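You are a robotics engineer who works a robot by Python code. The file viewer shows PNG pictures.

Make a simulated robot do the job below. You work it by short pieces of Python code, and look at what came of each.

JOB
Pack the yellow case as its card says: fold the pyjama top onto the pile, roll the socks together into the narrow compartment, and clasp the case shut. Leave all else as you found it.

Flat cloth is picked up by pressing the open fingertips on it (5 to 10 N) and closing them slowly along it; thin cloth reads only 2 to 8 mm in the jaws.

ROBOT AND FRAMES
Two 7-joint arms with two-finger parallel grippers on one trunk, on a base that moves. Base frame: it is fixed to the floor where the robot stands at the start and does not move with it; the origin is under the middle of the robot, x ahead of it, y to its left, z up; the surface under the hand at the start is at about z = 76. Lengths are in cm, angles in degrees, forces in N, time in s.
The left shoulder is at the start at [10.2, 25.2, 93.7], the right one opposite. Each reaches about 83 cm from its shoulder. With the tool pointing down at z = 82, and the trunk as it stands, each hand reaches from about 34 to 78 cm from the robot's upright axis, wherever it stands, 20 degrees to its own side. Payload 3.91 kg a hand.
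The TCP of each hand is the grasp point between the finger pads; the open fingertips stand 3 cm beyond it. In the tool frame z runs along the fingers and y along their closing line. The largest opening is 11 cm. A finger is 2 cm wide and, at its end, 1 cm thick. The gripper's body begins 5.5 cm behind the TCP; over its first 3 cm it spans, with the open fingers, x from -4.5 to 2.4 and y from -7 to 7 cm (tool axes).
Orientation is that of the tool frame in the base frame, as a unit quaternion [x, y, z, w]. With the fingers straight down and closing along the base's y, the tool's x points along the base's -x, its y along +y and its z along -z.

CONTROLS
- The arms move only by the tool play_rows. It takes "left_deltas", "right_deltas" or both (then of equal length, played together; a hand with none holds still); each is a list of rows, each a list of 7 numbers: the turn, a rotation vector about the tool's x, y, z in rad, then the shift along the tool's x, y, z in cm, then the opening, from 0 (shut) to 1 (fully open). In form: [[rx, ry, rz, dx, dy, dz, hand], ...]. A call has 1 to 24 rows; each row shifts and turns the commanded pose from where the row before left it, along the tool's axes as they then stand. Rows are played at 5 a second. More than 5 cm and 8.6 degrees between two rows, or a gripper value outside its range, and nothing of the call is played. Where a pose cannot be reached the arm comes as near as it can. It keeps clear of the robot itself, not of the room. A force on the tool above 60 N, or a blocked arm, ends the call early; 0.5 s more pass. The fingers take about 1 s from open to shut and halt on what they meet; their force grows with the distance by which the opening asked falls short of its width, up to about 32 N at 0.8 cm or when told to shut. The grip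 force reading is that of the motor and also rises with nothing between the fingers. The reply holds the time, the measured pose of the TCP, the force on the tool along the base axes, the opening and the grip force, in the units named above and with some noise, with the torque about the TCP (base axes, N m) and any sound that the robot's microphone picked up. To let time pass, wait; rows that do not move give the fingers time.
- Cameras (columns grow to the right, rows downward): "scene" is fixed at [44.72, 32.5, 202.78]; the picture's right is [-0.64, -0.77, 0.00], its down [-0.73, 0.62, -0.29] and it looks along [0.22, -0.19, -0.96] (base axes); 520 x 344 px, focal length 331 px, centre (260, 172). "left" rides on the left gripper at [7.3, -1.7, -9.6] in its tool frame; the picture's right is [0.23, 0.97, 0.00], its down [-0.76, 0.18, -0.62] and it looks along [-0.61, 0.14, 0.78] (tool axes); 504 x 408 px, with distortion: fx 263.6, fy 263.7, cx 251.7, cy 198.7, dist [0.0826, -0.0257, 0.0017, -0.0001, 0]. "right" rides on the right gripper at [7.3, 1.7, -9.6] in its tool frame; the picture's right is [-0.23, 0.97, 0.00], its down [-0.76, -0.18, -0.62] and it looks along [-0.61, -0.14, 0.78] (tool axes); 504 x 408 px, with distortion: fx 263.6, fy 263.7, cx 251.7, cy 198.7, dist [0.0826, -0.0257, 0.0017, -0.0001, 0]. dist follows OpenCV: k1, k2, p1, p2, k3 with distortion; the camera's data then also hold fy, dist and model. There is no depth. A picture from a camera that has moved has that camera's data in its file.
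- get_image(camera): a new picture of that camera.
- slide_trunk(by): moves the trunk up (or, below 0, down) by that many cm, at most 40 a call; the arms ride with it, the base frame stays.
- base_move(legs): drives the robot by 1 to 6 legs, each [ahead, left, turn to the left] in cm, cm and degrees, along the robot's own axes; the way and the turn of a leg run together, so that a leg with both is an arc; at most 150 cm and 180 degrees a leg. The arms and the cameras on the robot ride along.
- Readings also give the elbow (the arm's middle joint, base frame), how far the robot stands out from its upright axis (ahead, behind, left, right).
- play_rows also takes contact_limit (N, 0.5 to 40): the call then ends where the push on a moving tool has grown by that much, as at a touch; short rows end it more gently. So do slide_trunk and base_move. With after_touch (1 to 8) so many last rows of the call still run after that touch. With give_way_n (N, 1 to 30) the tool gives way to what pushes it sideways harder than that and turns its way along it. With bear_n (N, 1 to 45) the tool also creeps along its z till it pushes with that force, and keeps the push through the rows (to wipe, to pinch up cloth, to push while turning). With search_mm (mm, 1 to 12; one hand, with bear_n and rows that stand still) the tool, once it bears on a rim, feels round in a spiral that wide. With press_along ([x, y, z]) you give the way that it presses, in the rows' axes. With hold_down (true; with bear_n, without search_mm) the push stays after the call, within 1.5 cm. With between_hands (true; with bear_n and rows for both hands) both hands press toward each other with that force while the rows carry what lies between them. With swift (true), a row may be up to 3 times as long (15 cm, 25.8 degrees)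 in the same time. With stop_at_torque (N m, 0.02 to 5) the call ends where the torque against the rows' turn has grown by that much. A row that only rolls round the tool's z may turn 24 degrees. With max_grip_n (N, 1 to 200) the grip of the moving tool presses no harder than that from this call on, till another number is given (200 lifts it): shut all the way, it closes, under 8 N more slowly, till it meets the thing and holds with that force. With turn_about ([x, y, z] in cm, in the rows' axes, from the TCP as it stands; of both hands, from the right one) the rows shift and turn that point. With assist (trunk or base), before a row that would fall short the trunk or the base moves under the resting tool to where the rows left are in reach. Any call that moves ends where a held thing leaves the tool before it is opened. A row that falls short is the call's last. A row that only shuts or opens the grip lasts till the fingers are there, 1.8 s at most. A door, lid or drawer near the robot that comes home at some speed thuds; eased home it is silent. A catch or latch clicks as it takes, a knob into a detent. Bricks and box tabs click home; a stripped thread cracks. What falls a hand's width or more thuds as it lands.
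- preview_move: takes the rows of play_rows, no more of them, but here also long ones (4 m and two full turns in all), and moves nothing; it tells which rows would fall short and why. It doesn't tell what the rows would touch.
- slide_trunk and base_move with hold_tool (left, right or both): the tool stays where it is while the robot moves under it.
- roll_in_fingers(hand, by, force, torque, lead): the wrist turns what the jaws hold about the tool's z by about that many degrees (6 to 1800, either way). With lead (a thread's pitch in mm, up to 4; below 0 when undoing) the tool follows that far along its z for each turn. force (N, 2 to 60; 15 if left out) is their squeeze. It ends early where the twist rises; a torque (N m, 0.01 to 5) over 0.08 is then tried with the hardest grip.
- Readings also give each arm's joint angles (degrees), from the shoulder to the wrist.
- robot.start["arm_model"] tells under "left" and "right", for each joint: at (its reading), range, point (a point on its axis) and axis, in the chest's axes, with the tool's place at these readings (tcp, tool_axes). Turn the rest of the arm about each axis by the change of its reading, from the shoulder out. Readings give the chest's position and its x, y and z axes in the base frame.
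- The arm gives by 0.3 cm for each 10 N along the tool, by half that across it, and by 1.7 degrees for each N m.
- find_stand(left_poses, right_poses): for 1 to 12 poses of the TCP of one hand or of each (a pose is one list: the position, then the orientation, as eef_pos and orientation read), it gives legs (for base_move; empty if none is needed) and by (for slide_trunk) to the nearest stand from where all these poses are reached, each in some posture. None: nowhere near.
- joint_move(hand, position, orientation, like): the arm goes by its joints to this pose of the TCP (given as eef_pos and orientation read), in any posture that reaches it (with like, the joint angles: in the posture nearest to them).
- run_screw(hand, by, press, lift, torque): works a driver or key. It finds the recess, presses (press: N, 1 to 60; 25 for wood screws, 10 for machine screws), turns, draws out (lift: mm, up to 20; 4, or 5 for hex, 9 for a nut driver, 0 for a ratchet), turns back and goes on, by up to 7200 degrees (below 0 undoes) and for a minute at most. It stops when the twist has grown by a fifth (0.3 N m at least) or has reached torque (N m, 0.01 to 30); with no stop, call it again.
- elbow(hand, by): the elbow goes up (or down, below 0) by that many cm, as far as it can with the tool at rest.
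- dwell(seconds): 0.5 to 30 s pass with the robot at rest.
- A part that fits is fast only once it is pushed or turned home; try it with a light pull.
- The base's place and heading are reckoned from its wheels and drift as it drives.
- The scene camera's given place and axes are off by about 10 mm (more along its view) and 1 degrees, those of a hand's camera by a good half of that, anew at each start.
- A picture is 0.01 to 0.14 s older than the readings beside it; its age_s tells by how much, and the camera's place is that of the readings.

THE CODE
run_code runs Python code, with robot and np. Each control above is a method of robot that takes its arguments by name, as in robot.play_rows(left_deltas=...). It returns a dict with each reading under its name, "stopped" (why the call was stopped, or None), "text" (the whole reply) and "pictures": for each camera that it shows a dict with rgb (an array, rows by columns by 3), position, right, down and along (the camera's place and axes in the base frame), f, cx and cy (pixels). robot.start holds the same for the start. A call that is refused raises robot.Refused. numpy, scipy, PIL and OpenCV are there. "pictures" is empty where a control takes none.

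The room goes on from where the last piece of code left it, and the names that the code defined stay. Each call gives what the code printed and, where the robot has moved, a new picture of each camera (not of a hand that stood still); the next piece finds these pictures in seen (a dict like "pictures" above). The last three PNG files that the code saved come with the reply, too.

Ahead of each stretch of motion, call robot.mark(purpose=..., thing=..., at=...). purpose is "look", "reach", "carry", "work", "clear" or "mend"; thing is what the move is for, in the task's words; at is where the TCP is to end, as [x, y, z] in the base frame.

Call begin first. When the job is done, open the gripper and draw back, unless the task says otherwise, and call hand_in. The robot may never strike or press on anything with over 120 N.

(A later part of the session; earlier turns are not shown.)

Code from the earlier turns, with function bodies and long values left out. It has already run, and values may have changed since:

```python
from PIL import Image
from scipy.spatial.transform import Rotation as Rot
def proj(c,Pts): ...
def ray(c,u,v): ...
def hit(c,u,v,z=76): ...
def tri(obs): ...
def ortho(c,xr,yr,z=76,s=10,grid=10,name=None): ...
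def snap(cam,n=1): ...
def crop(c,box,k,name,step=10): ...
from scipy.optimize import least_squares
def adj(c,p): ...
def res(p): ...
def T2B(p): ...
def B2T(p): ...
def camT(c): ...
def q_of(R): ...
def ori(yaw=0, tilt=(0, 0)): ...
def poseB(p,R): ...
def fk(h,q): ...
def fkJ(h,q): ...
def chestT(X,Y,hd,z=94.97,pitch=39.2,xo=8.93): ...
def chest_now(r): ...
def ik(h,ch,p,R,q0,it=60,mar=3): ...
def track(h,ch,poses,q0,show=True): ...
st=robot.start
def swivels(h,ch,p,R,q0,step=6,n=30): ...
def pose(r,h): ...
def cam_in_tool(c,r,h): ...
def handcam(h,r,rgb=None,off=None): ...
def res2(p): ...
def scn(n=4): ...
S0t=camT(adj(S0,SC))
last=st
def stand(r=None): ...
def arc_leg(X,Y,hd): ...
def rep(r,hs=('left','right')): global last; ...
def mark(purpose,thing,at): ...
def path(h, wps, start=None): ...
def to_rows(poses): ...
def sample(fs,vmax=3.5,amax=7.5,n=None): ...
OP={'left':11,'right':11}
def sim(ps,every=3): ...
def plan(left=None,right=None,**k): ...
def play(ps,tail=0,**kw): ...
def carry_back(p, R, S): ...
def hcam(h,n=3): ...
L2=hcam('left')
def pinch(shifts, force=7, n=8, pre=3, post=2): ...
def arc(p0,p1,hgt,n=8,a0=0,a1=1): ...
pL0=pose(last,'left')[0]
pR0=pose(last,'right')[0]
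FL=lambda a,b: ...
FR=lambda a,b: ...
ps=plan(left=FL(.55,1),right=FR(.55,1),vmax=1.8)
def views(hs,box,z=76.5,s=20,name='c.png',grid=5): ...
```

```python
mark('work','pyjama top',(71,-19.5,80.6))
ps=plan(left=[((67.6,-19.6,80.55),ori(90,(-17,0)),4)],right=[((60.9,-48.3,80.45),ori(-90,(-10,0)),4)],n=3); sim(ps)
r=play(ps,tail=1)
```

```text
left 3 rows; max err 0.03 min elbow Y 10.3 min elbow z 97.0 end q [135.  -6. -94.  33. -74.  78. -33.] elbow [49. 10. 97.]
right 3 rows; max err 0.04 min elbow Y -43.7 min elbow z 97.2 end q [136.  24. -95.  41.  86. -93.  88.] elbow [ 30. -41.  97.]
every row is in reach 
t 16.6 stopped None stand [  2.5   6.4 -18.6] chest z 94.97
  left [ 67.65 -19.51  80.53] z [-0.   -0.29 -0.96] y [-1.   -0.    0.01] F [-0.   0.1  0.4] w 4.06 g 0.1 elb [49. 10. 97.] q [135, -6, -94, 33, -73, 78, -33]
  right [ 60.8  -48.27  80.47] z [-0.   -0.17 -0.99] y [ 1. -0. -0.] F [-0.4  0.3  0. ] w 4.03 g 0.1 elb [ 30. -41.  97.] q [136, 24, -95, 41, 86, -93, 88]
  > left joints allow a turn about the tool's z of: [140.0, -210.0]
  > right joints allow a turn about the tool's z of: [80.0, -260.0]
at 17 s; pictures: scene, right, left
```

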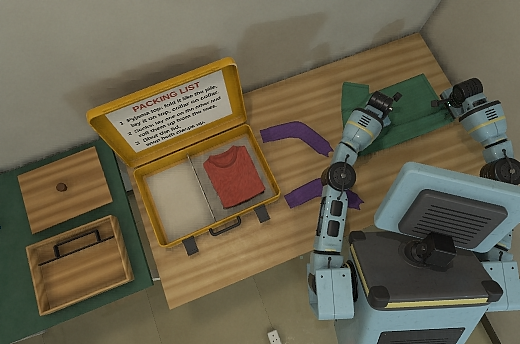

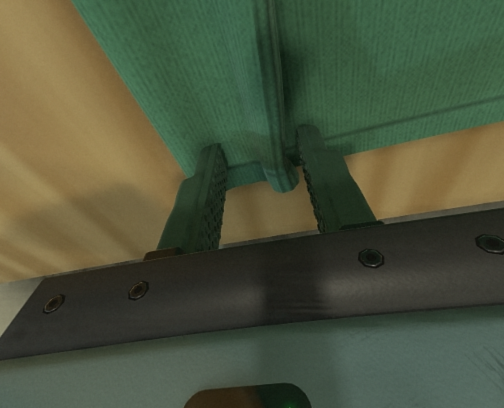

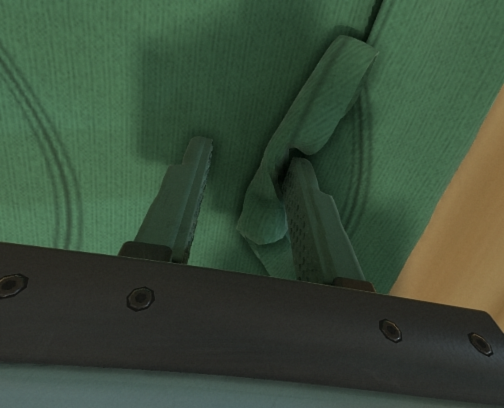

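```python
ps=plan(left=[((72.3,-19.6,80.4),ori(90,(-27,0)),4,.55),((72.6,-18.5,85),ori(90,(-27,0)),4,1)],right=[((65.5,-48.3,80.3),ori(-90,(-22,0)),4,.55),((66,-47,85),ori(-90,(-24,0)),4,1)],vmax=1.5); sim(ps)
```

```text
left 7 rows; max err 0.55 min elbow Y 6.4 min elbow z 95.7 end q [136.  -9. -87.  16. -70.  78. -48.] elbow [48.  9. 98.]
right 7 rows; max err 0.96 min elbow Y -41.1 min elbow z 95.8 end q [ 139.    8. -105.   21.   82.  -90.   83.] elbow [ 35. -33.  99.]
left hand would fall short: row 3, 6, 7 (row 3: the arm would meet the robot's body; short by 1.3 cm and 3.0 degrees; the last pose is in reach with the trunk moved by -10.0 cm; with assist the robot looks for a place from which the rows are in reach)
right hand would fall short: row 3, 4 (row 3: the arm is stretched; short by 0.9 cm and 2.0 degrees; no clear posture reaches the last pose from here; it does with the base 10.0 cm ahead and 0.0 to the left; it does with the tool turned by [-8.0, -26.0, 12.0] degrees about the base axes; with assist the robot looks for a place from which the rows are in reach)
at 17 s; pictures: scene
```

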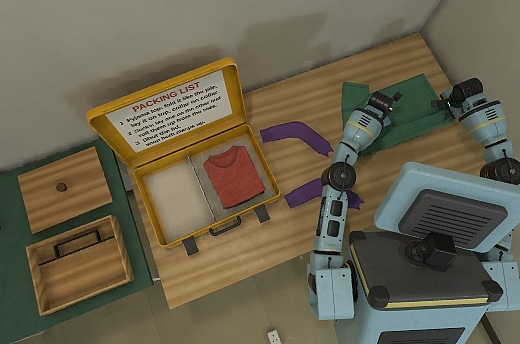

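```python
def low(R,w):
    c=np.array([[x,sy*(w/2+t),3] for x in(-.95,.95) for sy in(-1,1) for t in(0,.8)]); return R.apply(c)[:,2].min()
def at_tip(xy,zlow,R,w,side=0):
    # TCP such that the pad edge of the finger on tool-y side (or the middle) is over xy and the lowest corner at zlow
    o=R.apply([0,side*w/2,3]); return np.array([xy[0]-o[0],xy[1]-o[1],zlow-low(R,w)])
for h,sd in(('left',1),('right',-1)):
    p,R=pose(last,h); print(p+R.apply([0,sd*2,3]),p[2]+low(R,4))
Rl=ori(90,(-17,-22));Rr=ori(-90,(-10,-22))
Rl1=ori(90,(-17,-12));Rr1=ori(-90,(-10,-12))
ps=plan(left=[(at_tip((68,-20.4),77.3,Rl1,4,1),Rl1,4,.3),(at_tip((70.8,-20.4),77.3,Rl,4,1),Rl,4,.6),(at_tip((72,-20),83,Rl,4,1),Rl,4,1)],
        right=[(at_tip((61.2,-48.8),77.3,Rr1,4,-1),Rr1,4,.3),(at_tip((64,-48.8),77.2,Rr,4,-1),Rr,4,.6),(at_tip((65,-48),83,Rr,4,-1),Rr,4,1)],vmax=1.6); sim(ps)
```

```text
[ 65.63742493 -20.40092233  77.67247437] 77.36894395444212
[ 58.79640384 -48.77881759  77.51530291] 77.34980887429317
left 7 rows; max err 0.04 min elbow Y 10.3 min elbow z 96.9 end q [ 143.   -3. -100.   41.  -85.   68.  -26.] elbow [ 49.  12. 101.]
right 7 rows; max err 0.03 min elbow Y -44.9 min elbow z 96.5 end q [139.  29. -90.  51.  83. -78.  94.] elbow [ 28. -43.  99.]
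every row is in reach
at 17 s; pictures: scene
```

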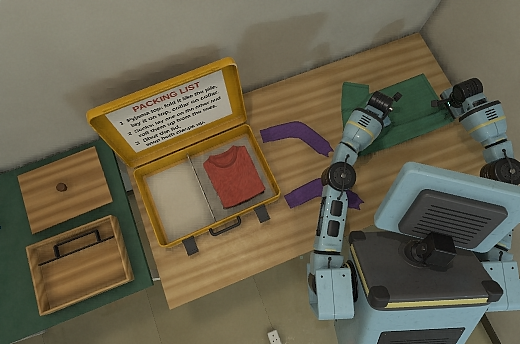

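```python
r=play(ps)
cs=views(['scene','left','right'],((48,80),(-58,0)),76.8,16)
```

```text
t 18.9 stopped None stand [  2.5   6.4 -18.6] chest z 95.01
  left [ 72.71 -19.06  87.02] z [ 0.37 -0.28 -0.88] y [-0.93 -0.06 -0.37] F [-0.1 -0.1  0.5] w 4.06 g 0.2 elb [ 49.  12. 101.] q [144, -3, -102, 42, -84, 68, -26]
  right [ 65.85 -47.41  86.92] z [ 0.37 -0.17 -0.91] y [0.93 0.03 0.37] F [-0.5  0.2 -0.4] w 4.03 g 0.1 elb [ 28. -43.  99.] q [140, 28, -91, 50, 83, -78, 94]
  > left joints allow a turn about the tool's z of: [140.0, -200.0]
  > right joints allow a turn about the tool's z of: [80.0, -260.0]
at 19 s; pictures: scene, right, left, c.png
```

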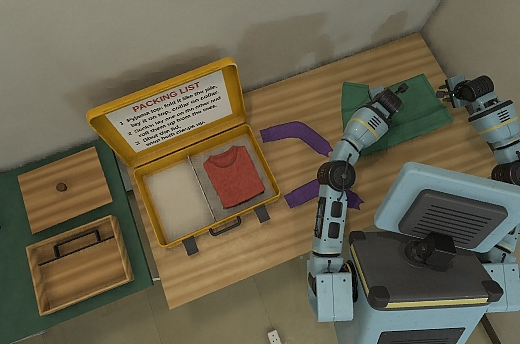

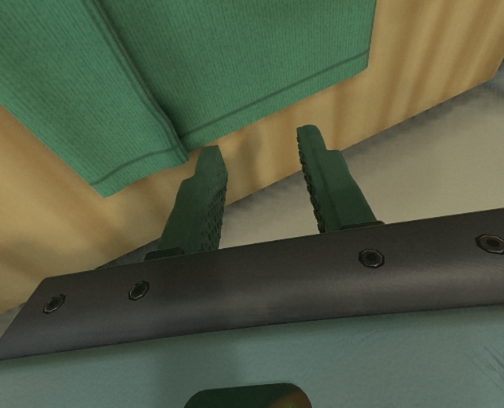

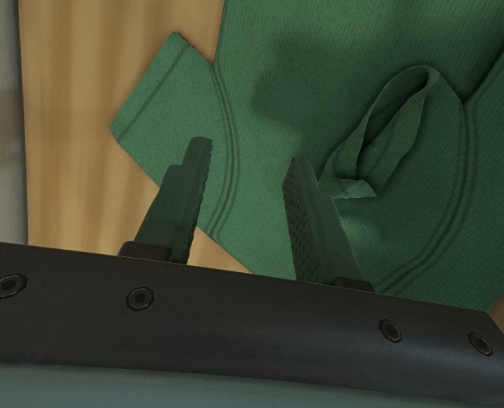

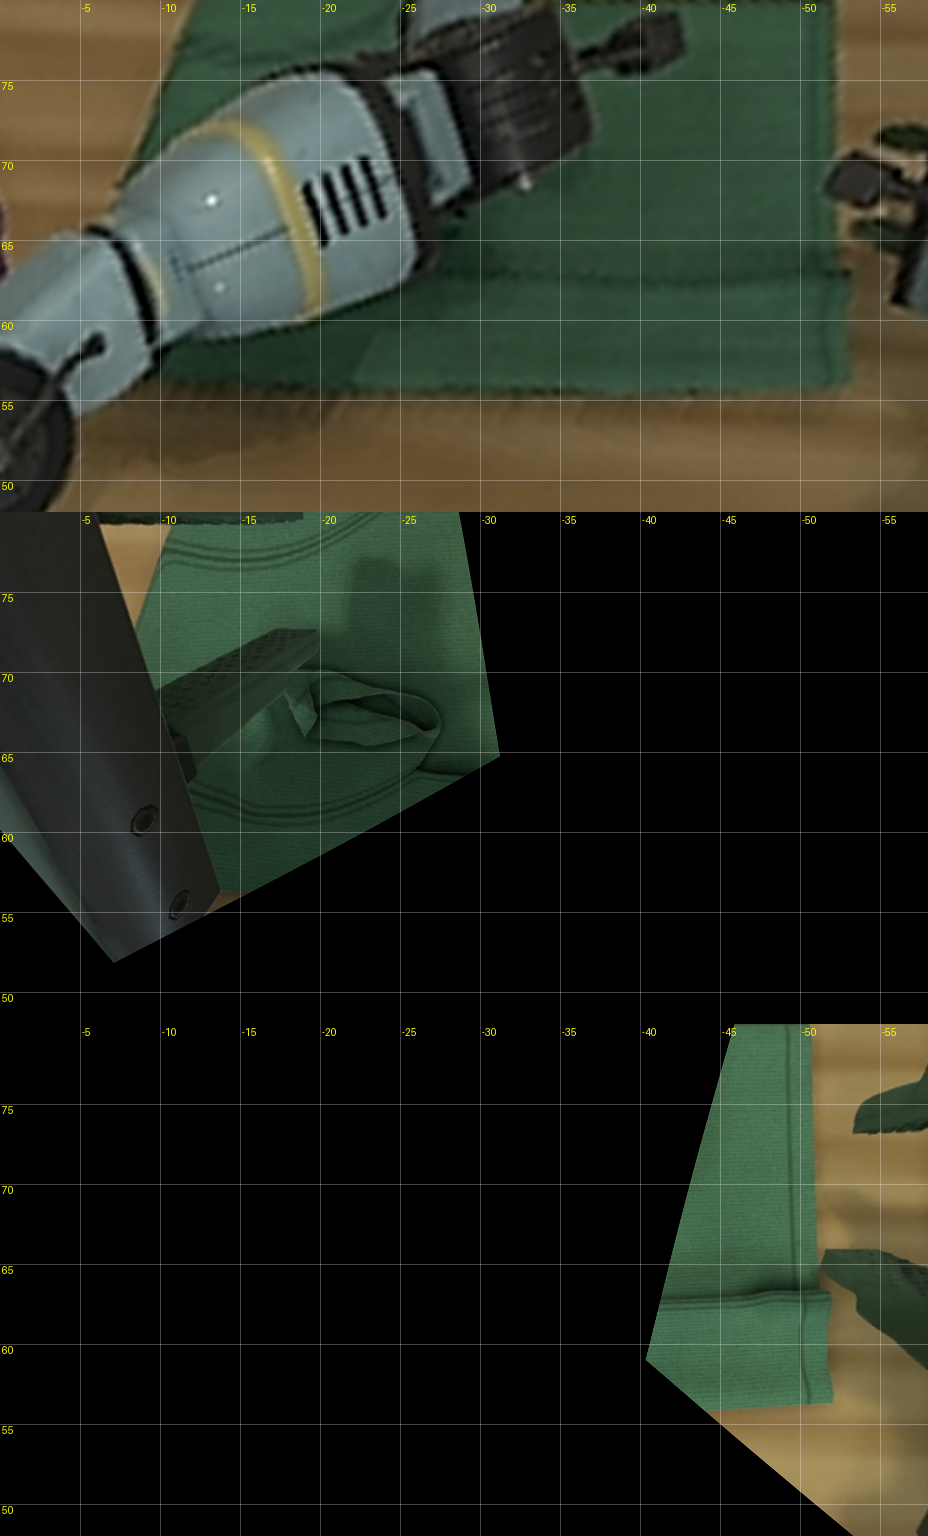

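```python
L3=cs[1];R3=cs[2]
def bright(c,g=1.6):
    c=dict(c); c['rgb']=np.clip(255*(c['rgb']/255.)**(1/g),0,255).astype(np.uint8); return c
crop(bright(L3),(280,30,504,260),5,'a.png')
ortho(L3,(60,100),(-35,-5),76.5,25,5,'b.png')
print(hit(L3,110,129,76.5),hit(L3,175,32,76.5),hit(L3,214,66,76.5),hit(R3,368,67,76.5))
for S in[(15,4,-16),(14,3,-14),(16,2,-14)]:
    ch=chestT(*S); print(S)
    track('left',ch,[((72.7,-19,87),ori(90,(-17,-22))),((86,-19,79.5),ori(90,(-15,0))),((73,-19,88),ori(90,(-10,-10))),((62,-19,81),ori(90,(0,-20)))],last['left_joint angles'])
    track('right',ch,[((78,-47,87),ori(-90,(-10,-22))),((78.5,-48,79.5),ori(-90,(-10,0))),((69,-48,81),ori(-90,(-10,-20))),((64,-48,81),ori(-90,(-10,0)))],last['right_joint angles'])
```

```text
[ 89.87456378 -16.50828081  76.5       ] [ 84.59747934 -25.76556478  76.5       ] [ 80.83812688 -24.30481019  76.5       ] [ 80.53534115 -50.74771468  76.5       ]
(15, 4, -16)
left [ 72.7 -19.   87. ] err 0.0 [ 153.    5. -104.   82.  -88.   66.    4.] elbow [ 62.  17. 106.] wrist [ 66. -14. 104.]
left [ 86.  -19.   79.5] err 2.0 [133. -12. -90.  16. -78.  79. -46.] elbow [60.  7. 96.] wrist [ 84. -12.  97.]
left [ 73 -19  88] err 0.0 [146.   1. -93.  65. -82.  83.  -9.] elbow [ 62.  14. 103.] wrist [ 70. -16. 106.]
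left [ 62 -19  81] err 0.0 [ 148.   -5. -101.   87.  -89.   84.   18.] elbow [ 60.  11. 104.] wrist [ 56. -19.  99.]
right [ 78 -47  87] err 0.0 [141.  36. -92.  63.  82. -79. 102.] elbow [ 41. -47.  99.] wrist [ 71. -44. 104.]
right [ 78.5 -48.   79.5] err 0.0 [134.  11. -96.  16.  87. -91.  78.] elbow [ 49. -36.  96.] wrist [ 78. -45.  98.]
right [ 69 -48  81] err 10.6 [135.  18. -88.  16.  87. -95.  72.] elbow [ 47. -39.  97.] wrist [ 75. -51. 101.]
right [ 64 -48  81] err 0.0 [ 134.   50.  -87.   86.   83. -100.  108.] elbow [ 34. -52.  96.] wrist [ 64. -45. 100.]
(14, 3, -14)
left [ 72.7 -19.   87. ] err 0.0 [ 152.    4. -103.   79.  -88.   66.    1.] elbow [ 60.  17. 106.] wrist [ 66. -14. 104.]
left [ 86.  -19.   79.5] err 4.8 [133.  -0. -90.  44. -83.  71. -32.] elbow [62. 14. 96.] wrist [ 81. -10.  97.]
left [ 73 -19  88] err 0.0 [145.  -1. -92.  62. -83.  84. -12.] elbow [ 60.  13. 103.] wrist [ 70. -16. 106.]
left [ 62 -19  81] err 0.0 [ 147.   -6. -100.   86.  -91.   84.   15.] elbow [ 59.  11. 103.] wrist [ 56. -19.  99.]
right [ 78 -47  87] err 0.0 [141.  37. -92.  64.  81. -80. 104.] elbow [ 41. -48.  99.] wrist [ 71. -44. 104.]
right [ 78.5 -48.   79.5] err 0.0 [134.  15. -96.  22.  87. -91.  82.] elbow [ 48. -38.  96.] wrist [ 78. -45.  98.]
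right [ 69 -48  81] err 0.0 [138.  54. -95.  91.  78. -78. 114.] elbow [ 33. -54.  97.] wrist [ 63. -45.  99.]
right [ 64 -48  81] err 0.0 [141.  51. -97.  87.  88. -96. 110.] elbow [ 34. -53.  98.] wrist [ 64. -45. 100.]
(16, 2, -14)
left [ 72.7 -19.   87. ] err 0.0 [ 153.    6. -103.   85.  -88.   66.    5.] elbow [ 62.  17. 107.] wrist [ 66. -14. 104.]
left [ 86.  -19.   79.5] err 1.6 [133.  -9. -90.  25. -78.  79. -42.] elbow [62.  8. 96.] wrist [ 84. -13.  98.]
left [ 73 -19  88] err 0.0 [146.   2. -93.  70. -82.  83.  -8.] elbow [ 63.  14. 103.] wrist [ 70. -16. 106.]
left [ 62 -19  81] err 0.0 [ 149.   -5. -101.   91.  -89.   84.   19.] elbow [ 61.  11. 104.] wrist [ 56. -19.  99.]
right [ 78 -47  87] err 0.0 [142.  41. -92.  72.  81. -81. 108.] elbow [ 41. -50.  99.] wrist [ 71. -44. 104.]
right [ 78.5 -48.   79.5] err 0.0 [136.  25. -97.  43.  87. -92.  93.] elbow [ 48. -44.  97.] wrist [ 78. -45.  98.]
right [ 69 -48  81] err 0.0 [139.  57. -96.  97.  78. -79. 117.] elbow [ 34. -55.  97.] wrist [ 63. -45.  99.]
right [ 64 -48  81] err 0.0 [142.  54. -98.  93.  88. -96. 114.] elbow [ 35. -55.  98.] wrist [ 64. -45. 100.]
at 19 s; pictures: a.png, b.png
```

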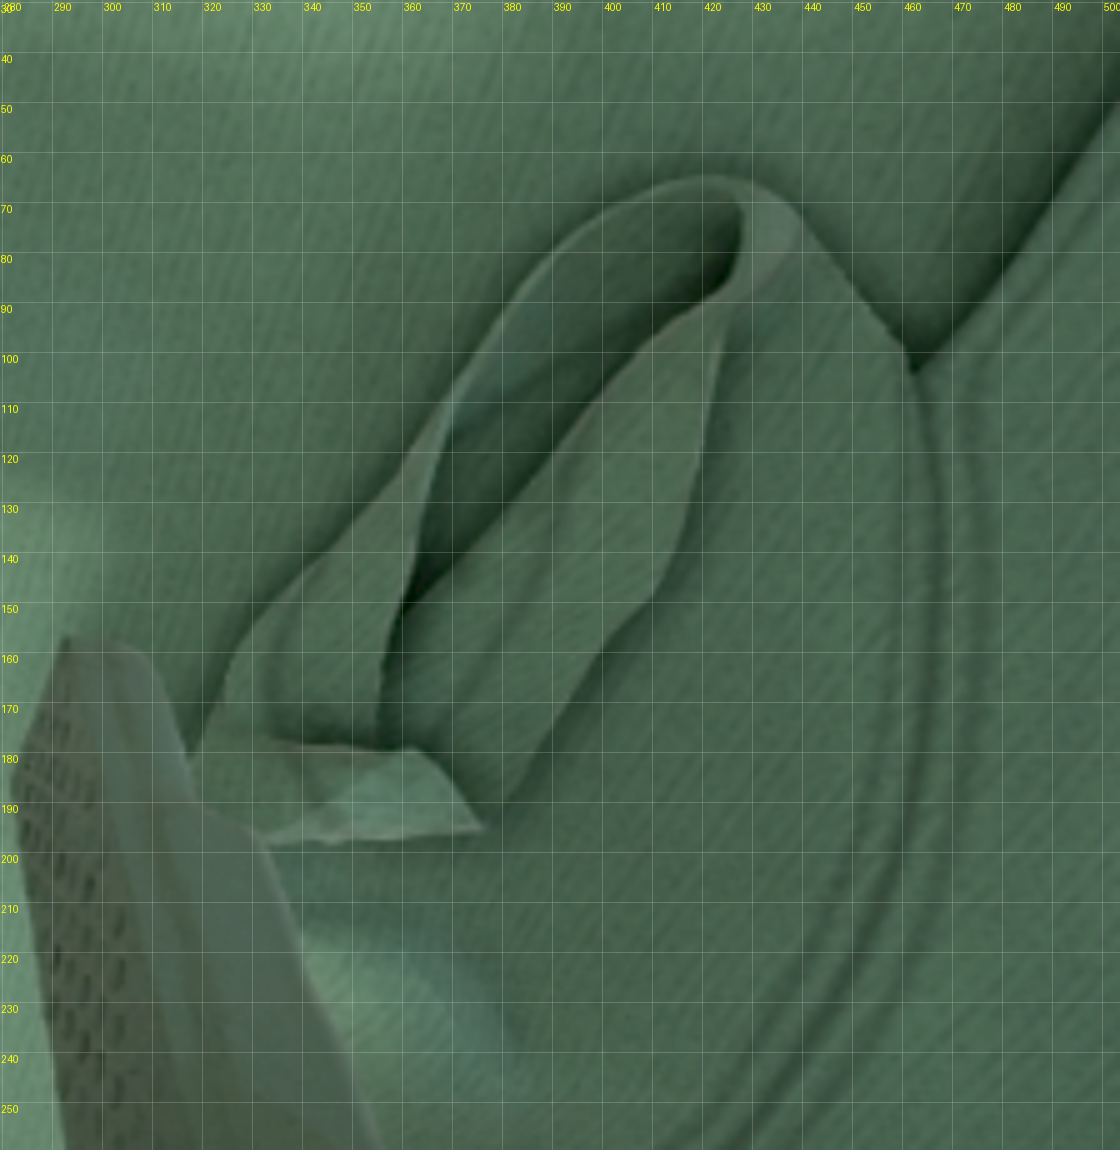

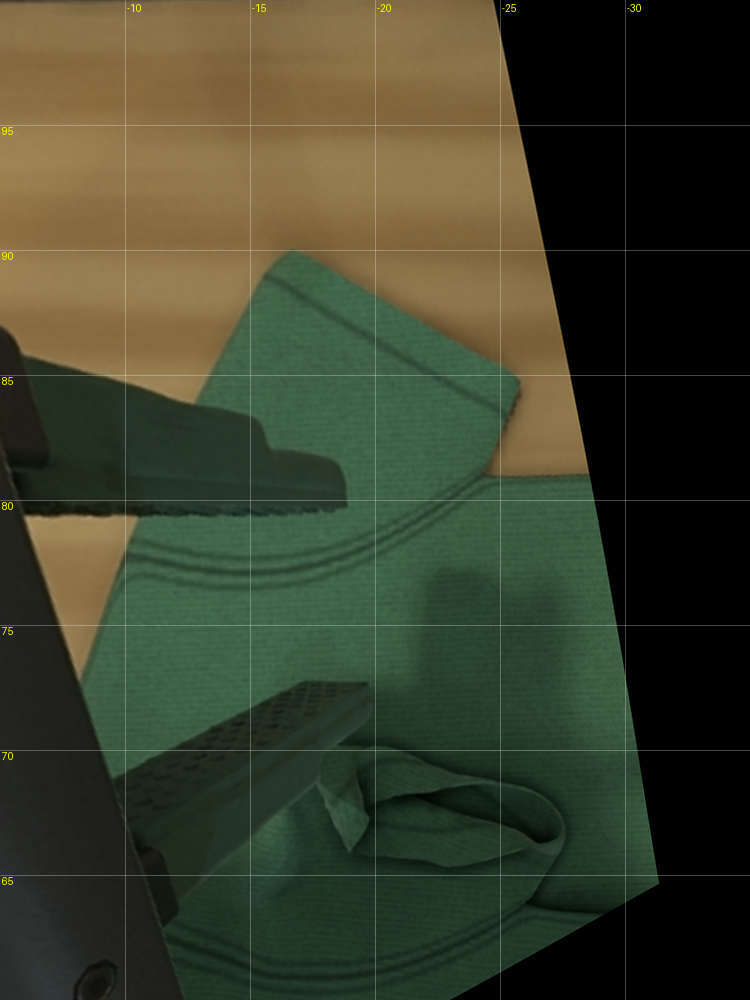

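```python
cp,cR=chest_now(st)
def rs(p):
    xf,xr,w,zt=p
    Q=np.array([[xf,w,zt],[xr,w,zt],[xr,-w,zt]])@cR.T+cp
    return (proj(S0t,Q)-[[337,278],[403,349],[494,256]]).ravel()
g=least_squares(rs,[10,-10,15,10]); print(g.x.round(1),g.fun.round(1))
for xc in(9,11,13):
    r_={**last}
    c=L2; cp2,cR2=chestT(2.5,6.4,-18.6)
    for uv in[(378,282),(470,228)]:
        d=cR2.T@ray(c,*uv);o=cR2.T@(c['position']-cp2); P_=o+d*(xc-o[0])/d[0]; print(xc,P_.round(1),(Rot.from_euler('y',39.2,degrees=True).apply(P_)+[8.93,0,95]).round(1))
best=[]
for X in(15,16,17):
  for Y in range(-2,8):
    for hd in range(-26,-6,2):
        cp_,cR_=chestT(X,Y,hd); sl=cp_+cR_@[2,25.2,0]; sr=cp_+cR_@[2,-25.2,0]
        Dl=np.linalg.norm(sl-[86,-13.5,97.8]);Dr=np.linalg.norm(sr-[78.3,-44.5,98])
        if max(Dl,Dr)>63: continue
        w=np.array([68,-44.5,99.]);D=np.linalg.norm(w-sr);rad=np.sqrt(32.1**2-(D/2)**2)+1.5
        e=(w+sr)/2+rad*np.cross((w-sr)/D,[0,0,1]); best.append((e[1].round(1),X,Y,hd,Dl.round(1),Dr.round(1)))
best.sort(reverse=True); print(*best[:12],sep='\n')
```

```text
[ 12.2 -13.3  17.2  12.2] [-1.8  1.9  1.3 -1.7  0.2  0.2]
9 [  9.   15.8 -38.3] [-8.3 15.8 59.6]
9 [  9.   -6.8 -37.9] [-8.1 -6.8 59.9]
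11 [ 11.   12.7 -31.5] [-2.5 12.7 63.6]
11 [ 11.   -7.6 -31.2] [-2.3 -7.6 63.9]
13 [ 13.    9.5 -24.7] [ 3.4  9.5 67.6]
13 [ 13.   -8.5 -24.4] [ 3.6 -8.5 67.9]
(np.float64(-53.2), 17, 2, -18, np.float64(62.9), np.float64(62.3))
(np.float64(-53.5), 17, 1, -20, np.float64(61.4), np.float64(62.9))
(np.float64(-54.0), 17, 1, -18, np.float64(62.3), np.float64(62.0))
(np.float64(-54.3), 16, 0, -18, np.float64(62.6), np.float64(62.7))
(np.float64(-54.4), 17, 0, -20, np.float64(60.8), np.float64(62.6))
(np.float64(-54.9), 17, 0, -18, np.float64(61.8), np.float64(61.7))
(np.float64(-55.1), 16, -1, -18, np.float64(62.1), np.float64(62.4))
(np.float64(-55.2), 17, -1, -20, np.float64(60.3), np.float64(62.4))
(np.float64(-55.3), 17, 0, -16, np.float64(62.7), np.float64(60.9))
(np.float64(-55.6), 16, -1, -16, np.float64(63.0), np.float64(61.5))
(np.float64(-55.7), 17, -1, -18, np.float64(61.2), np.float64(61.5))
(np.float64(-55.9), 16, -2, -18, np.float64(61.5), np.float64(62.2))
at 19 s; pictures: none, as the robot has not moved
```

```python
mark('reach','pyjama top',(85.3,-18.5,79.5))
r=robot.slide_trunk(by=10); rep(r); print(r['stands out'],r['chest position'],r['chest axes'])
def chest_par(r=None):
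    r=r or last; cp,cR=chest_now(r); x,y,h=stand(r); Q=Rot.from_euler('z',-h,degrees=True)
    o=Q.apply(cp-[x,y,0]); a=Q.apply(cR[:,0]); return dict(z=o[2],pitch=np.degrees(np.arctan2(-a[2],a[0])),xo=o[0])
print(chest_par())
```

```text
t 20.9 stopped None stand [  2.5   6.4 -18.6] chest z 104.43
  left [ 72.77 -19.12  96.84] z [ 0.38 -0.28 -0.88] y [-0.92 -0.06 -0.38] F [-0.3  0.2  0.3] w 4.06 g 0.0 elb [ 45.   9. 109.] q [135, -10, -93, 24, -90, 71, -36]
  right [ 65.85 -47.43  96.74] z [ 0.37 -0.17 -0.91] y [0.93 0.03 0.37] F [-0.3  0.3 -0.4] w 4.03 g 0.2 elb [ 30. -38. 104.] q [121, 17, -45, 37, 44, -90, 81]
[82.0, 32.0, 32.0, 40.0] [9.24, 1.39, 104.43] [[0.6713, -0.4872, -0.5585], [0.5874, 0.8093, 0.0002], [0.4519, -0.3282, 0.8295]]
{'z': np.float64(104.42999999999999), 'pitch': np.float64(33.9535484205956), 'xo': np.float64(6.290851913176944)}
at 21 s; pictures: scene, right, left
```

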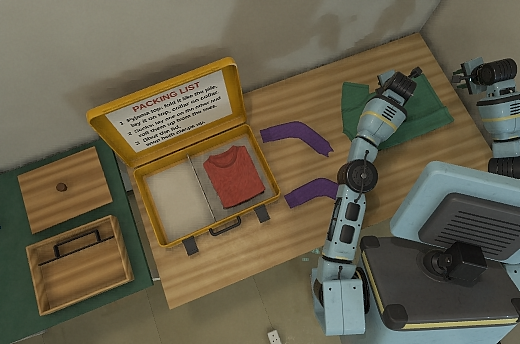

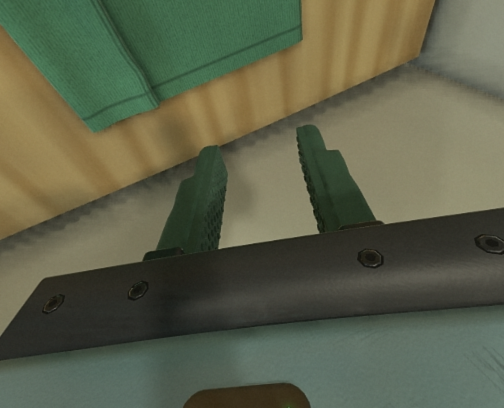

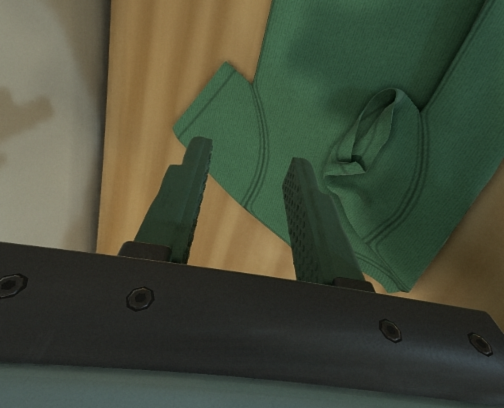

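```python
CP=chest_par()
L4=hcam('left');R4=hcam('right')
a=ortho(L4,(48,98),(-40,0),76.5,18,5);b=ortho(R4,(48,98),(-65,-25),76.5,18,5)
im=Image.new('RGB',(1440,900));im.paste(a,(0,0));im.paste(b,(720,0));im.save('c.png')
print('cuff',tri([(L3,376,195.5),(L4,362,172)]),tri([(L3,420,65),(L4,391,89)]))
# knee seen earlier
Q=Rot.from_euler('z',-18.6,degrees=True)
for uv in[(400,98),(385,125)]:
    d=Q.inv().apply(ray(L2,*uv));o=Q.inv().apply(L2['position']-[2.5,6.4,0]); print('thigh',(o+d*(-13-o[1])/d[1]).round(0))
for S in[(20,0,-17),(20,1,-18),(21,1,-17)]:
    ch=chestT(*S,**CP); print(S)
    track('left',ch,[((85.3,-18.5,79.5),ori(90,(-12,0))),((73,-18.5,88),ori(90,(-6,0))),((63,-18.5,81),ori(90)),((57,-18.5,81),ori(90,(0,15)))],last['left_joint angles'])
    track('right',ch,[((78,-47,87),ori(-90,(-10,-10))),((78.3,-47.7,79.5),ori(-90,(-8,0))),((73,-47.7,83),ori(-90,(-10,0))),((70,-47.7,81),ori(-90,(-10,0))),((64,-47.7,81),ori(-90,(-10,20)))],last['right_joint angles'])
```

```text
cuff (array([ 66.70821049, -19.54008311,  79.88439013]), [0.09686474659533643, 0.09686474659534365]) (array([ 67.46681748, -26.94988233,  79.14765333]), [0.05003095520827804, 0.050030955208251356])
thigh [132. -13. 230.]
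thigh [ 28. -13.  68.]
(20, 0, -17)
left [ 85.3 -18.5  79.5] err 0.0 [120.   0. -93.  39. -84.  75. -35.] elbow [ 66.   9. 101.] wrist [ 85. -15.  98.]
left [ 73.  -18.5  88. ] err 0.0 [130.   8. -93.  76. -83.  83.  -5.] elbow [ 67.  14. 107.] wrist [ 73. -17. 107.]
left [ 63.  -18.5  81. ] err 0.0 [127.   5. -99.  91. -87.  81.  13.] elbow [ 67.  12. 105.] wrist [ 63. -18. 100.]
left [ 57.  -18.5  81. ] err 0.0 [122.   5. -95.  93. -77.  81.  13.] elbow [ 67.  12. 102.] wrist [ 62. -18.  99.]
right [ 78 -47  87] err 0.0 [ 105.   24.  -46.   65.   45. -104.   96.] elbow [ 46. -46.  95.] wrist [ 75. -44. 105.]
right [ 78.3 -47.7  79.5] err 0.0 [ 105.   18.  -49.   47.   45. -100.   90.] elbow [ 48. -43.  95.] wrist [ 78. -45.  98.]
right [ 73.  -47.7  83. ] err 0.0 [121.  36. -88.  70.  78. -93. 108.] elbow [ 43. -51. 102.] wrist [ 73. -44. 102.]
right [ 70.  -47.7  81. ] err 0.0 [119.  41. -89.  80.  77. -91. 112.] elbow [ 40. -53. 101.] wrist [ 70. -44. 100.]
right [ 64.  -47.7  81. ] err 0.0 [ 120.   40.  -92.   78.   86. -107.  111.] elbow [ 41. -53. 101.] wrist [ 70. -44.  99.]
(20, 1, -18)
left [ 85.3 -18.5  79.5] err 0.0 [120.  -0. -93.  38. -84.  75. -35.] elbow [ 66.   9. 101.] wrist [ 85. -15.  98.]
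left [ 73.  -18.5  88. ] err 0.0 [130.   8. -93.  75. -83.  83.  -5.] elbow [ 67.  14. 107.] wrist [ 73. -17. 107.]
left [ 63.  -18.5  81. ] err 0.0 [127.   4. -99.  90. -87.  81.  13.] elbow [ 67.  12. 105.] wrist [ 63. -18. 100.]
left [ 57.  -18.5  81. ] err 0.0 [122.   4. -95.  91. -77.  81.  13.] elbow [ 67.  12. 102.] wrist [ 62. -18.  99.]
right [ 78 -47  87] err 0.0 [ 106.   23.  -46.   62.   45. -103.   95.] elbow [ 45. -45.  96.] wrist [ 75. -44. 105.]
right [ 78.3 -47.7  79.5] err 0.0 [106.  16. -50.  42.  44. -99.  87.] elbow [ 48. -42.  95.] wrist [ 78. -45.  98.]
right [ 73.  -47.7  83. ] err 0.0 [126.  34. -96.  68.  84. -88. 106.] elbow [ 43. -50. 104.] wrist [ 73. -44. 102.]
right [ 70.  -47.7  81. ] err 0.0 [124.  39. -97.  77.  82. -87. 110.] elbow [ 40. -52. 103.] wrist [ 70. -44. 100.]
right [ 64.  -47.7  81. ] err 0.0 [ 125.   38. -100.   75.   90. -103.  109.] elbow [ 41. -51. 103.] wrist [ 70. -44.  99.]
(21, 1, -17)
left [ 85.3 -18.5  79.5] err 0.0 [120.  -0. -93.  41. -84.  75. -33.] elbow [ 67.  10. 101.] wrist [ 85. -15.  98.]
left [ 73.  -18.5  88. ] err 0.0 [131.   7. -93.  76. -83.  83.  -4.] elbow [ 68.  14. 107.] wrist [ 73. -17. 107.]
left [ 63.  -18.5  81. ] err 0.0 [127.   3. -99.  90. -87.  81.  14.] elbow [ 67.  12. 105.] wrist [ 63. -18. 100.]
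left [ 57.  -18.5  81. ] err 0.0 [122.   3. -95.  92. -77.  81.  14.] elbow [ 67.  12. 102.] wrist [ 62. -18.  99.]
right [ 78 -47  87] err 0.0 [ 104.   26.  -45.   68.   46. -105.   96.] elbow [ 46. -46.  95.] wrist [ 75. -44. 105.]
right [ 78.3 -47.7  79.5] err 0.0 [ 104.   21.  -49.   50.   45. -101.   90.] elbow [ 48. -44.  94.] wrist [ 78. -45.  98.]
right [ 73.  -47.7  83. ] err 0.0 [118.  38. -82.  73.  75. -95. 107.] elbow [ 43. -51. 101.] wrist [ 73. -44. 102.]
right [ 70.  -47.7  81. ] err 0.0 [115.  43. -83.  81.  74. -94. 111.] elbow [ 40. -53. 100.] wrist [ 70. -44. 100.]
right [ 64.  -47.7  81. ] err 0.0 [ 116.   42.  -86.   80.   82. -110.  110.] elbow [ 41. -52. 100.] wrist [ 70. -44.  99.]
at 21 s; pictures: c.png
```

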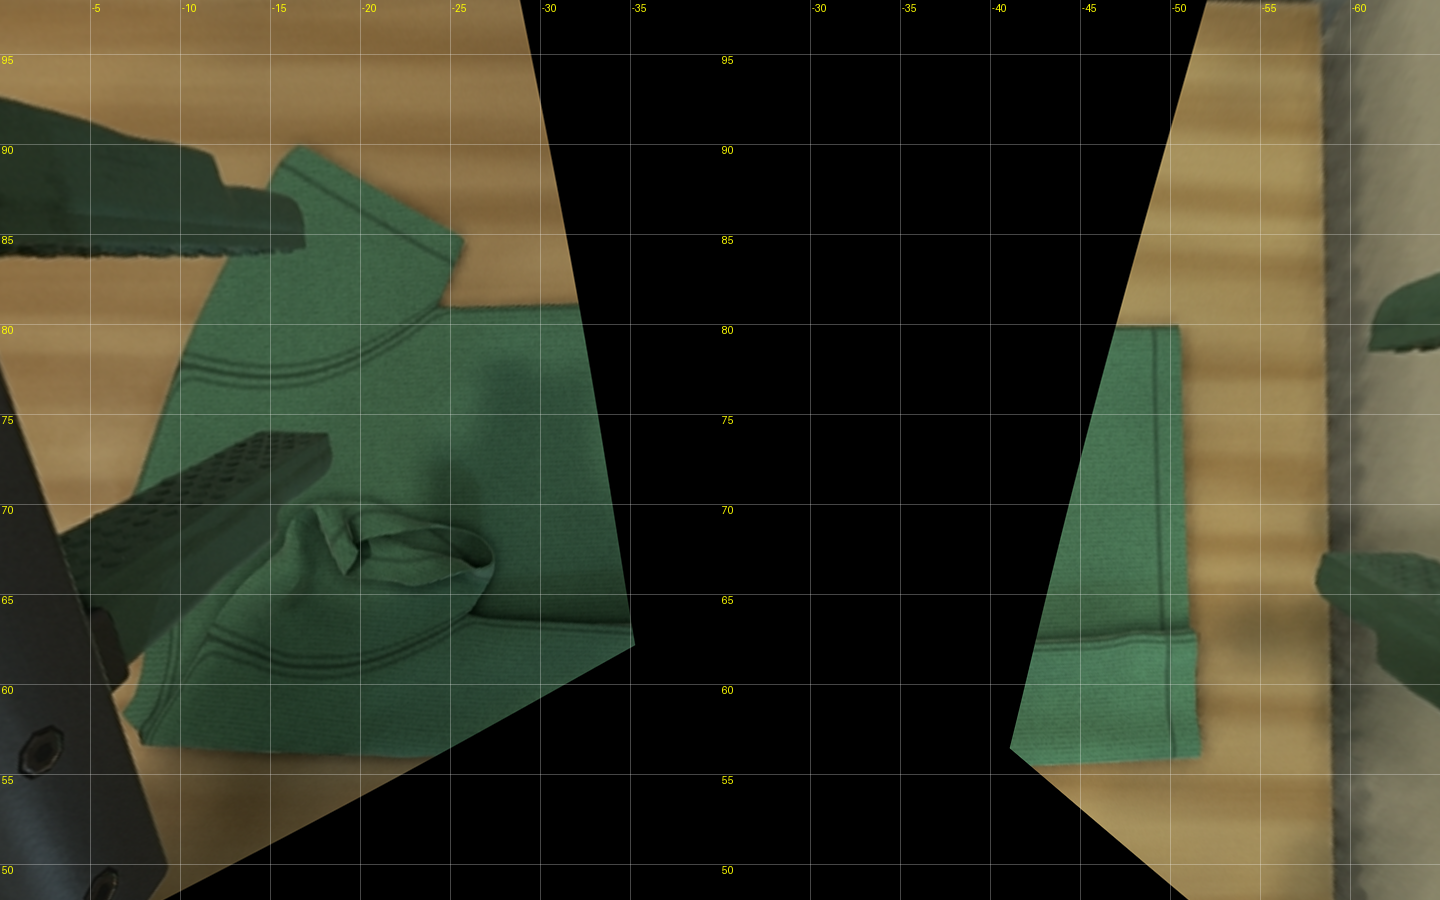

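```python
S2=(19.5,1.5,-17.5)
pr,Rr=carry_back((77.5,-45,88),ori(-90,(-10,0)),S2); pl,Rl=carry_back((85.5,-17,88),ori(90,(-12,0)),S2)
ps=plan(left=[(pl,Rl,3.4)],right=[(pr,Rr,3.4)]); sim(ps)
mark('reach','pyjama top',(87.2,-17.3,79.5))
r=play(ps)
r=robot.base_move(legs=[arc_leg(*S2)]); rep(r); print(r['stands out'])
L5=hcam('left');R5=hcam('right')
a=ortho(L5,(60,100),(-35,0),76.5,22,5);b=ortho(R5,(60,100),(-65,-30),76.5,22,5)
im=Image.new('RGB',(1540,880));im.paste(a,(0,0));im.paste(b,(770,0));im.save('c.png')
```

```text
left 4 rows; max err 0.01 min elbow Y 9.0 min elbow z 105.1 end q [127.   0. -90.  38. -81.  83. -35.] elbow [ 49.  14. 105.]
right 4 rows; max err 0.05 min elbow Y -38.3 min elbow z 98.2 end q [ 111.   17.  -49.   51.   45. -110.   92.] elbow [ 30. -38.  98.]
every row is in reach 
t 22.1 stopped None stand [  2.5   6.4 -18.6] chest z 104.44
  left [ 68.05 -13.33  88.12] z [-0.01 -0.21 -0.98] y [-1.    0.02  0.  ] F [0.3 0.6 0.6] w 3.46 g 0.1 elb [ 49.  15. 105.] q [127, 1, -90, 38, -81, 83, -35]
  right [ 59.58 -41.25  88.13] z [ 0.   -0.18 -0.98] y [ 1.   -0.02  0.  ] F [ 0.  -0.8 -0.3] w 3.52 g 0.0 elb [ 30. -38.  98.] q [111, 17, -48, 51, 43, -110, 92]
  > left joints allow a turn about the tool's z of: [130.0, -210.0]
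  > right joints allow a turn about the tool's z of: [90.0, -270.0]
t 23.5 stopped None stand [ 19.2   1.5 -17. ] chest z 104.42
  left [ 85.9  -16.44  88.01] z [-0.01 -0.21 -0.98] y [-1.   -0.    0.01] F [ 1.   0.2 -0.2] w 3.46 g 0.1 elb [ 65.  11. 105.] q [127, 0, -90, 38, -81, 83, -35]
  right [ 78.21 -44.54  87.94] z [-0.   -0.18 -0.98] y [ 1.  0. -0.] F [ 0.2  0.3 -0.8] w 3.52 g 0.0 elb [ 48. -42.  98.] q [111, 17, -48, 50, 43, -110, 92]
[76.0, 32.0, 31.0, 40.0]
at 23 s; pictures: scene, right, left, c.png
```

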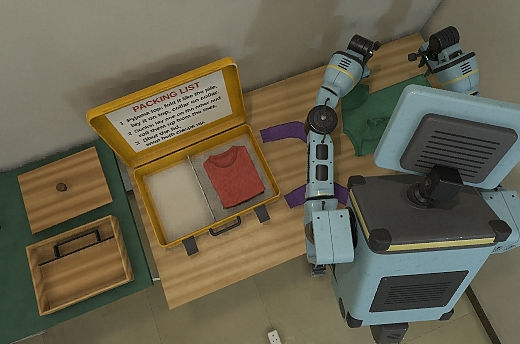

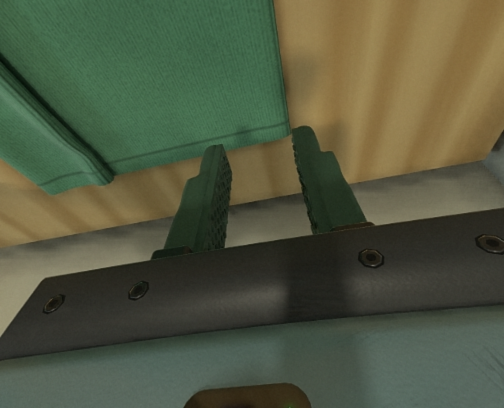

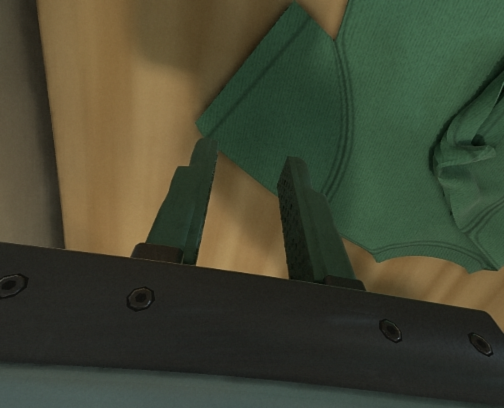

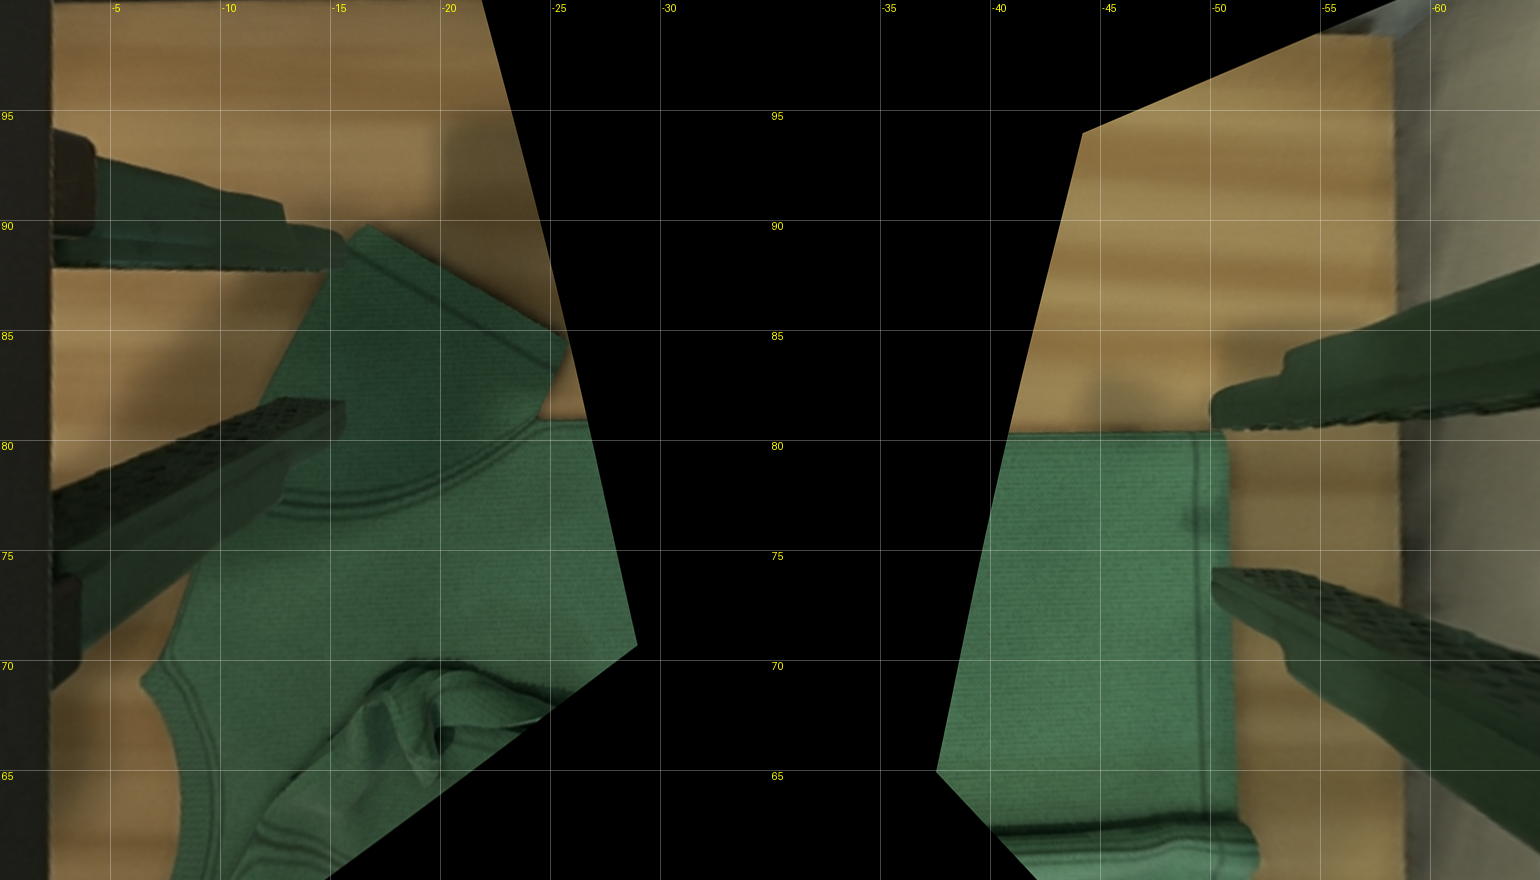

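```python
Rl=ori(90,(-8,0));Rr=ori(-90,(-7,0))
pl=at_tip((87.0,-17.8),76.9,Rl,3.4);pr=at_tip((78.1,-47.8),76.9,Rr,3.4)
ps=plan(left=[(pl+[0,.2,2.5],Rl,3.4,.65),(pl,None,3.4,1)],right=[(pr+[0,.2,2.5],Rr,3.4,.65),(pr,None,3.4,1)],vmax=2.2); sim(ps)
r=play(ps)
r=pinch({'left':(-1.5,0,0),'right':(-1.5,0,0)},n=7,pre=2)
```

```text
left 4 rows; max err 0.29 min elbow Y 3.6 min elbow z 101.0 end q [120. -13. -92.  13. -84.  80. -48.] elbow [ 62.   4. 101.]
right 4 rows; max err 0.05 min elbow Y -42.2 min elbow z 95.0 end q [ 106.   18.  -47.   44.   44. -100.   87.] elbow [ 48. -42.  95.]
left hand would fall short: row 4 (row 4: the arm is stretched; short by 2.2 cm and 0.0 degrees; the last pose is in reach with the trunk moved by -5.0 cm; with assist the robot looks for a place from which the rows are in reach) 
t 24.7 stopped None stand [ 19.2   1.5 -17. ] chest z 104.44
  left [ 86.63 -17.    82.3 ] z [ 0.   -0.14 -0.99] y [-1. -0. -0.] F [0.  0.5 0.3] w 3.46 g 0.1 elb [ 61.   4. 102.] q [121, -14, -82, 10, -93, 84, -49]
  right [ 77.89 -47.34  80.16] z [ 0.   -0.12 -0.99] y [1. 0. 0.] F [-0.5  0.   0. ] w 3.52 g 0.0 elb [ 47. -42.  95.] q [106, 18, -46, 44, 43, -100, 87]
  > left hand out of reach, approached as far as the arm can: row 4 (row 4: the arm is stretched; short by 2.2 cm and 0.0 degrees)
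  > left joints allow a turn about the tool's z of: [120.0, 0.0]
  > right joints allow a turn about the tool's z of: [90.0, -260.0]
t 26.4 stopped None stand [ 19.2   1.5 -17. ] chest z 104.45
  left [ 86.08 -17.3   80.91] z [ 0.   -0.13 -0.99] y [-1. -0. -0.] F [0.2 0.4 0.2] w 1.44 g 0.1 elb [ 62.   5. 101.] q [119, -11, -82, 18, -94, 83, -45]
  right [ 77.18 -47.49  79.19] z [ 0.01 -0.12 -0.99] y [1.   0.   0.01] F [1.3 0.1 6.6] w 1.47 g 0.1 elb [ 47. -43.  94.] q [103, 19, -46, 48, 43, -101, 88]
  > left hand out of reach, approached as far as the arm can: row 6 (row 6: joint 4 at its end (1 is at the shoulder); short by 0.1 cm and 0.0 degrees)
  > left joints allow a turn about the tool's z of: [110.0, -220.0]
  > right joints allow a turn about the tool's z of: [90.0, -260.0]
at 26 s; pictures: scene, right, left
```

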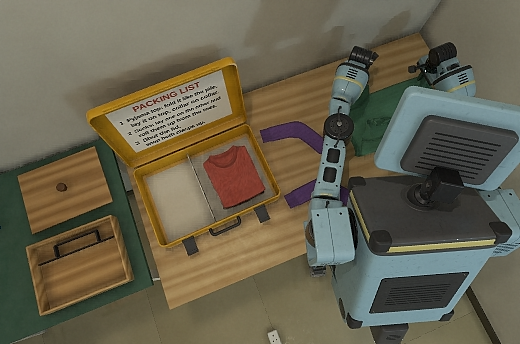

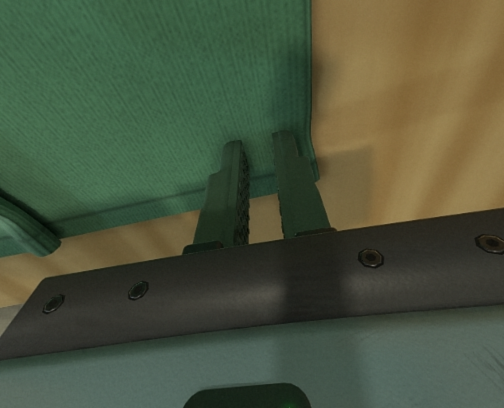

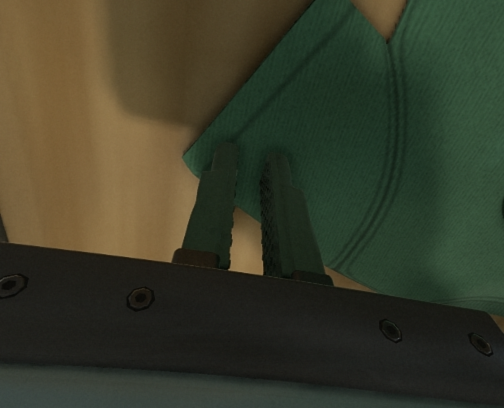

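```python
OP={'left':1.45,'right':1.45}
def sim(ps):
    for h in ps:
        o=track(h,chest_now(last),[(p,R) for p,R,w in ps[h]],last[h+'_joint angles'],False)
        print(h,len(ps[h])-1,'rows; max err %.2f'%max(e for q,e,_ in o),'min elbow Y %.1f'%min(x[2][3][1] for x in o),'min elbow z %.1f'%min(x[2][3][2] for x in o),'end q',o[-1][0].round(0),'elbow',o[-1][2][3].round(0))
    n=len(next(iter(ps.values())))-1
    t=robot.preview_move(**{h+'_deltas':to_rows(ps[h])[:24] for h in ps})['text']; print(t,'(first 24)' if n>24 else '')
    return t.strip()=='every row is in reach'
Rl=ori(90,(-17,0));Rr=ori(-90,(-7,0))
pl=at_tip((86.7,-18.0),76.7,Rl,3.8);pr=at_tip((77.9,-47.8),76.7,Rr,3.8)
ps=plan(left=[(pl+[0,0,1],Rl,3.8,.6),(pl,None,3.8,1)],right=[(pose(last,'right')[0]+[0,0,1.3],Rr,1.5,.3),(pr+[0,0,.8],Rr,3.8,.7),(pr,None,3.8,1)],vmax=1.5,n=5); sim(ps)
ps2=plan(left=[(pl+[0,0,1],Rl,3.8,.6),(pl+[0,0,-1.2],None,3.8,1)]); sim(ps2)
```

```text
left 5 rows; max err 0.01 min elbow Y 5.1 min elbow z 99.2 end q [116.  -1. -80.  34. -92.  76. -41.] elbow [65. 10. 99.]
right 5 rows; max err 0.02 min elbow Y -42.6 min elbow z 94.0 end q [ 105.   17.  -46.   43.   43. -100.   87.] elbow [ 47. -42.  95.]
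every row is in reach 
left 2 rows; max err 0.03 min elbow Y 5.1 min elbow z 98.6 end q [115.  -1. -80.  33. -92.  75. -41.] elbow [65. 10. 99.]
every row is in reach
at 26 s; pictures: scene
```

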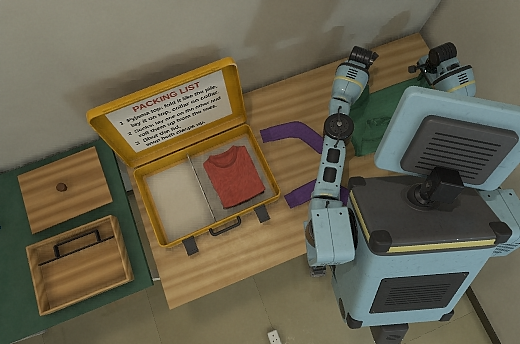

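```python
Rl=ori(90,(-15,0))
pl=at_tip((86.7,-18.0),76.6,Rl,3.8);pr=at_tip((77.9,-47.8),76.6,Rr,3.8)
ps=plan(left=[(pl+[0,0,1],Rl,3.8,.6),(pl,None,3.8,1)],right=[(pose(last,'right')[0]+[0,0,1.3],Rr,1.5,.3),(pr+[0,0,.8],Rr,3.8,.7),(pr,None,3.8,1)],vmax=1.5,n=5)
assert sim(ps)
mark('mend','pyjama top',pl)
r=play(ps)
mark('reach','pyjama top',pl+[-1.7,0,-.5])
r=pinch({'left':(-1.7,0,0),'right':(-1.7,0,0)},n=8,pre=4)
```

```text
left 5 rows; max err 0.04 min elbow Y 5.1 min elbow z 99.5 end q [116.  -3. -80.  30. -93.  77. -42.] elbow [ 65.   9. 100.]
right 5 rows; max err 0.02 min elbow Y -42.6 min elbow z 94.0 end q [ 105.   17.  -46.   43.   43. -100.   87.] elbow [ 47. -42.  95.]
every row is in reach 
t 27.9 stopped None stand [ 19.2   1.5 -17. ] chest z 104.44
  left [ 86.52 -17.19  79.79] z [ 0.   -0.26 -0.97] y [-1.  0. -0.] F [-0.2  0.4 -0.1] w 3.81 g 0.0 elb [65. 10. 99.] q [116, -2, -80, 32, -93, 77, -40]
  right [ 77.76 -47.44  79.23] z [-0.01 -0.12 -0.99] y [ 1.   -0.01 -0.01] F [ 0.2 -0.3  0.2] w 3.81 g 0.1 elb [ 47. -42.  95.] q [105, 17, -46, 43, 42, -100, 87]
  > left joints allow a turn about the tool's z of: [130.0, -210.0]
  > right joints allow a turn about the tool's z of: [90.0, -260.0]
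t 31.0 stopped None stand [ 19.2   1.5 -17. ] chest z 104.43
  left [ 84.95 -17.32  79.53] z [ 0.01 -0.27 -0.96] y [-1.    0.   -0.01] F [ 1.6 -0.4  6.3] w 0.22 g 32.3 elb [66. 12. 99.] q [115, 2, -81, 42, -94, 76, -34]
  right [ 76.12 -47.51  79.2 ] z [ 0.   -0.12 -0.99] y [ 1. -0.  0.] F [1.7 0.7 8.1] w 0.54 g 5.4 elb [ 46. -43.  93.] q [101, 21, -45, 52, 43, -102, 89]
  > left joints allow a turn about the tool's z of: [130.0, -200.0]
  > right joints allow a turn about the tool's z of: [90.0, -270.0]
at 31 s; pictures: scene, right, left
```

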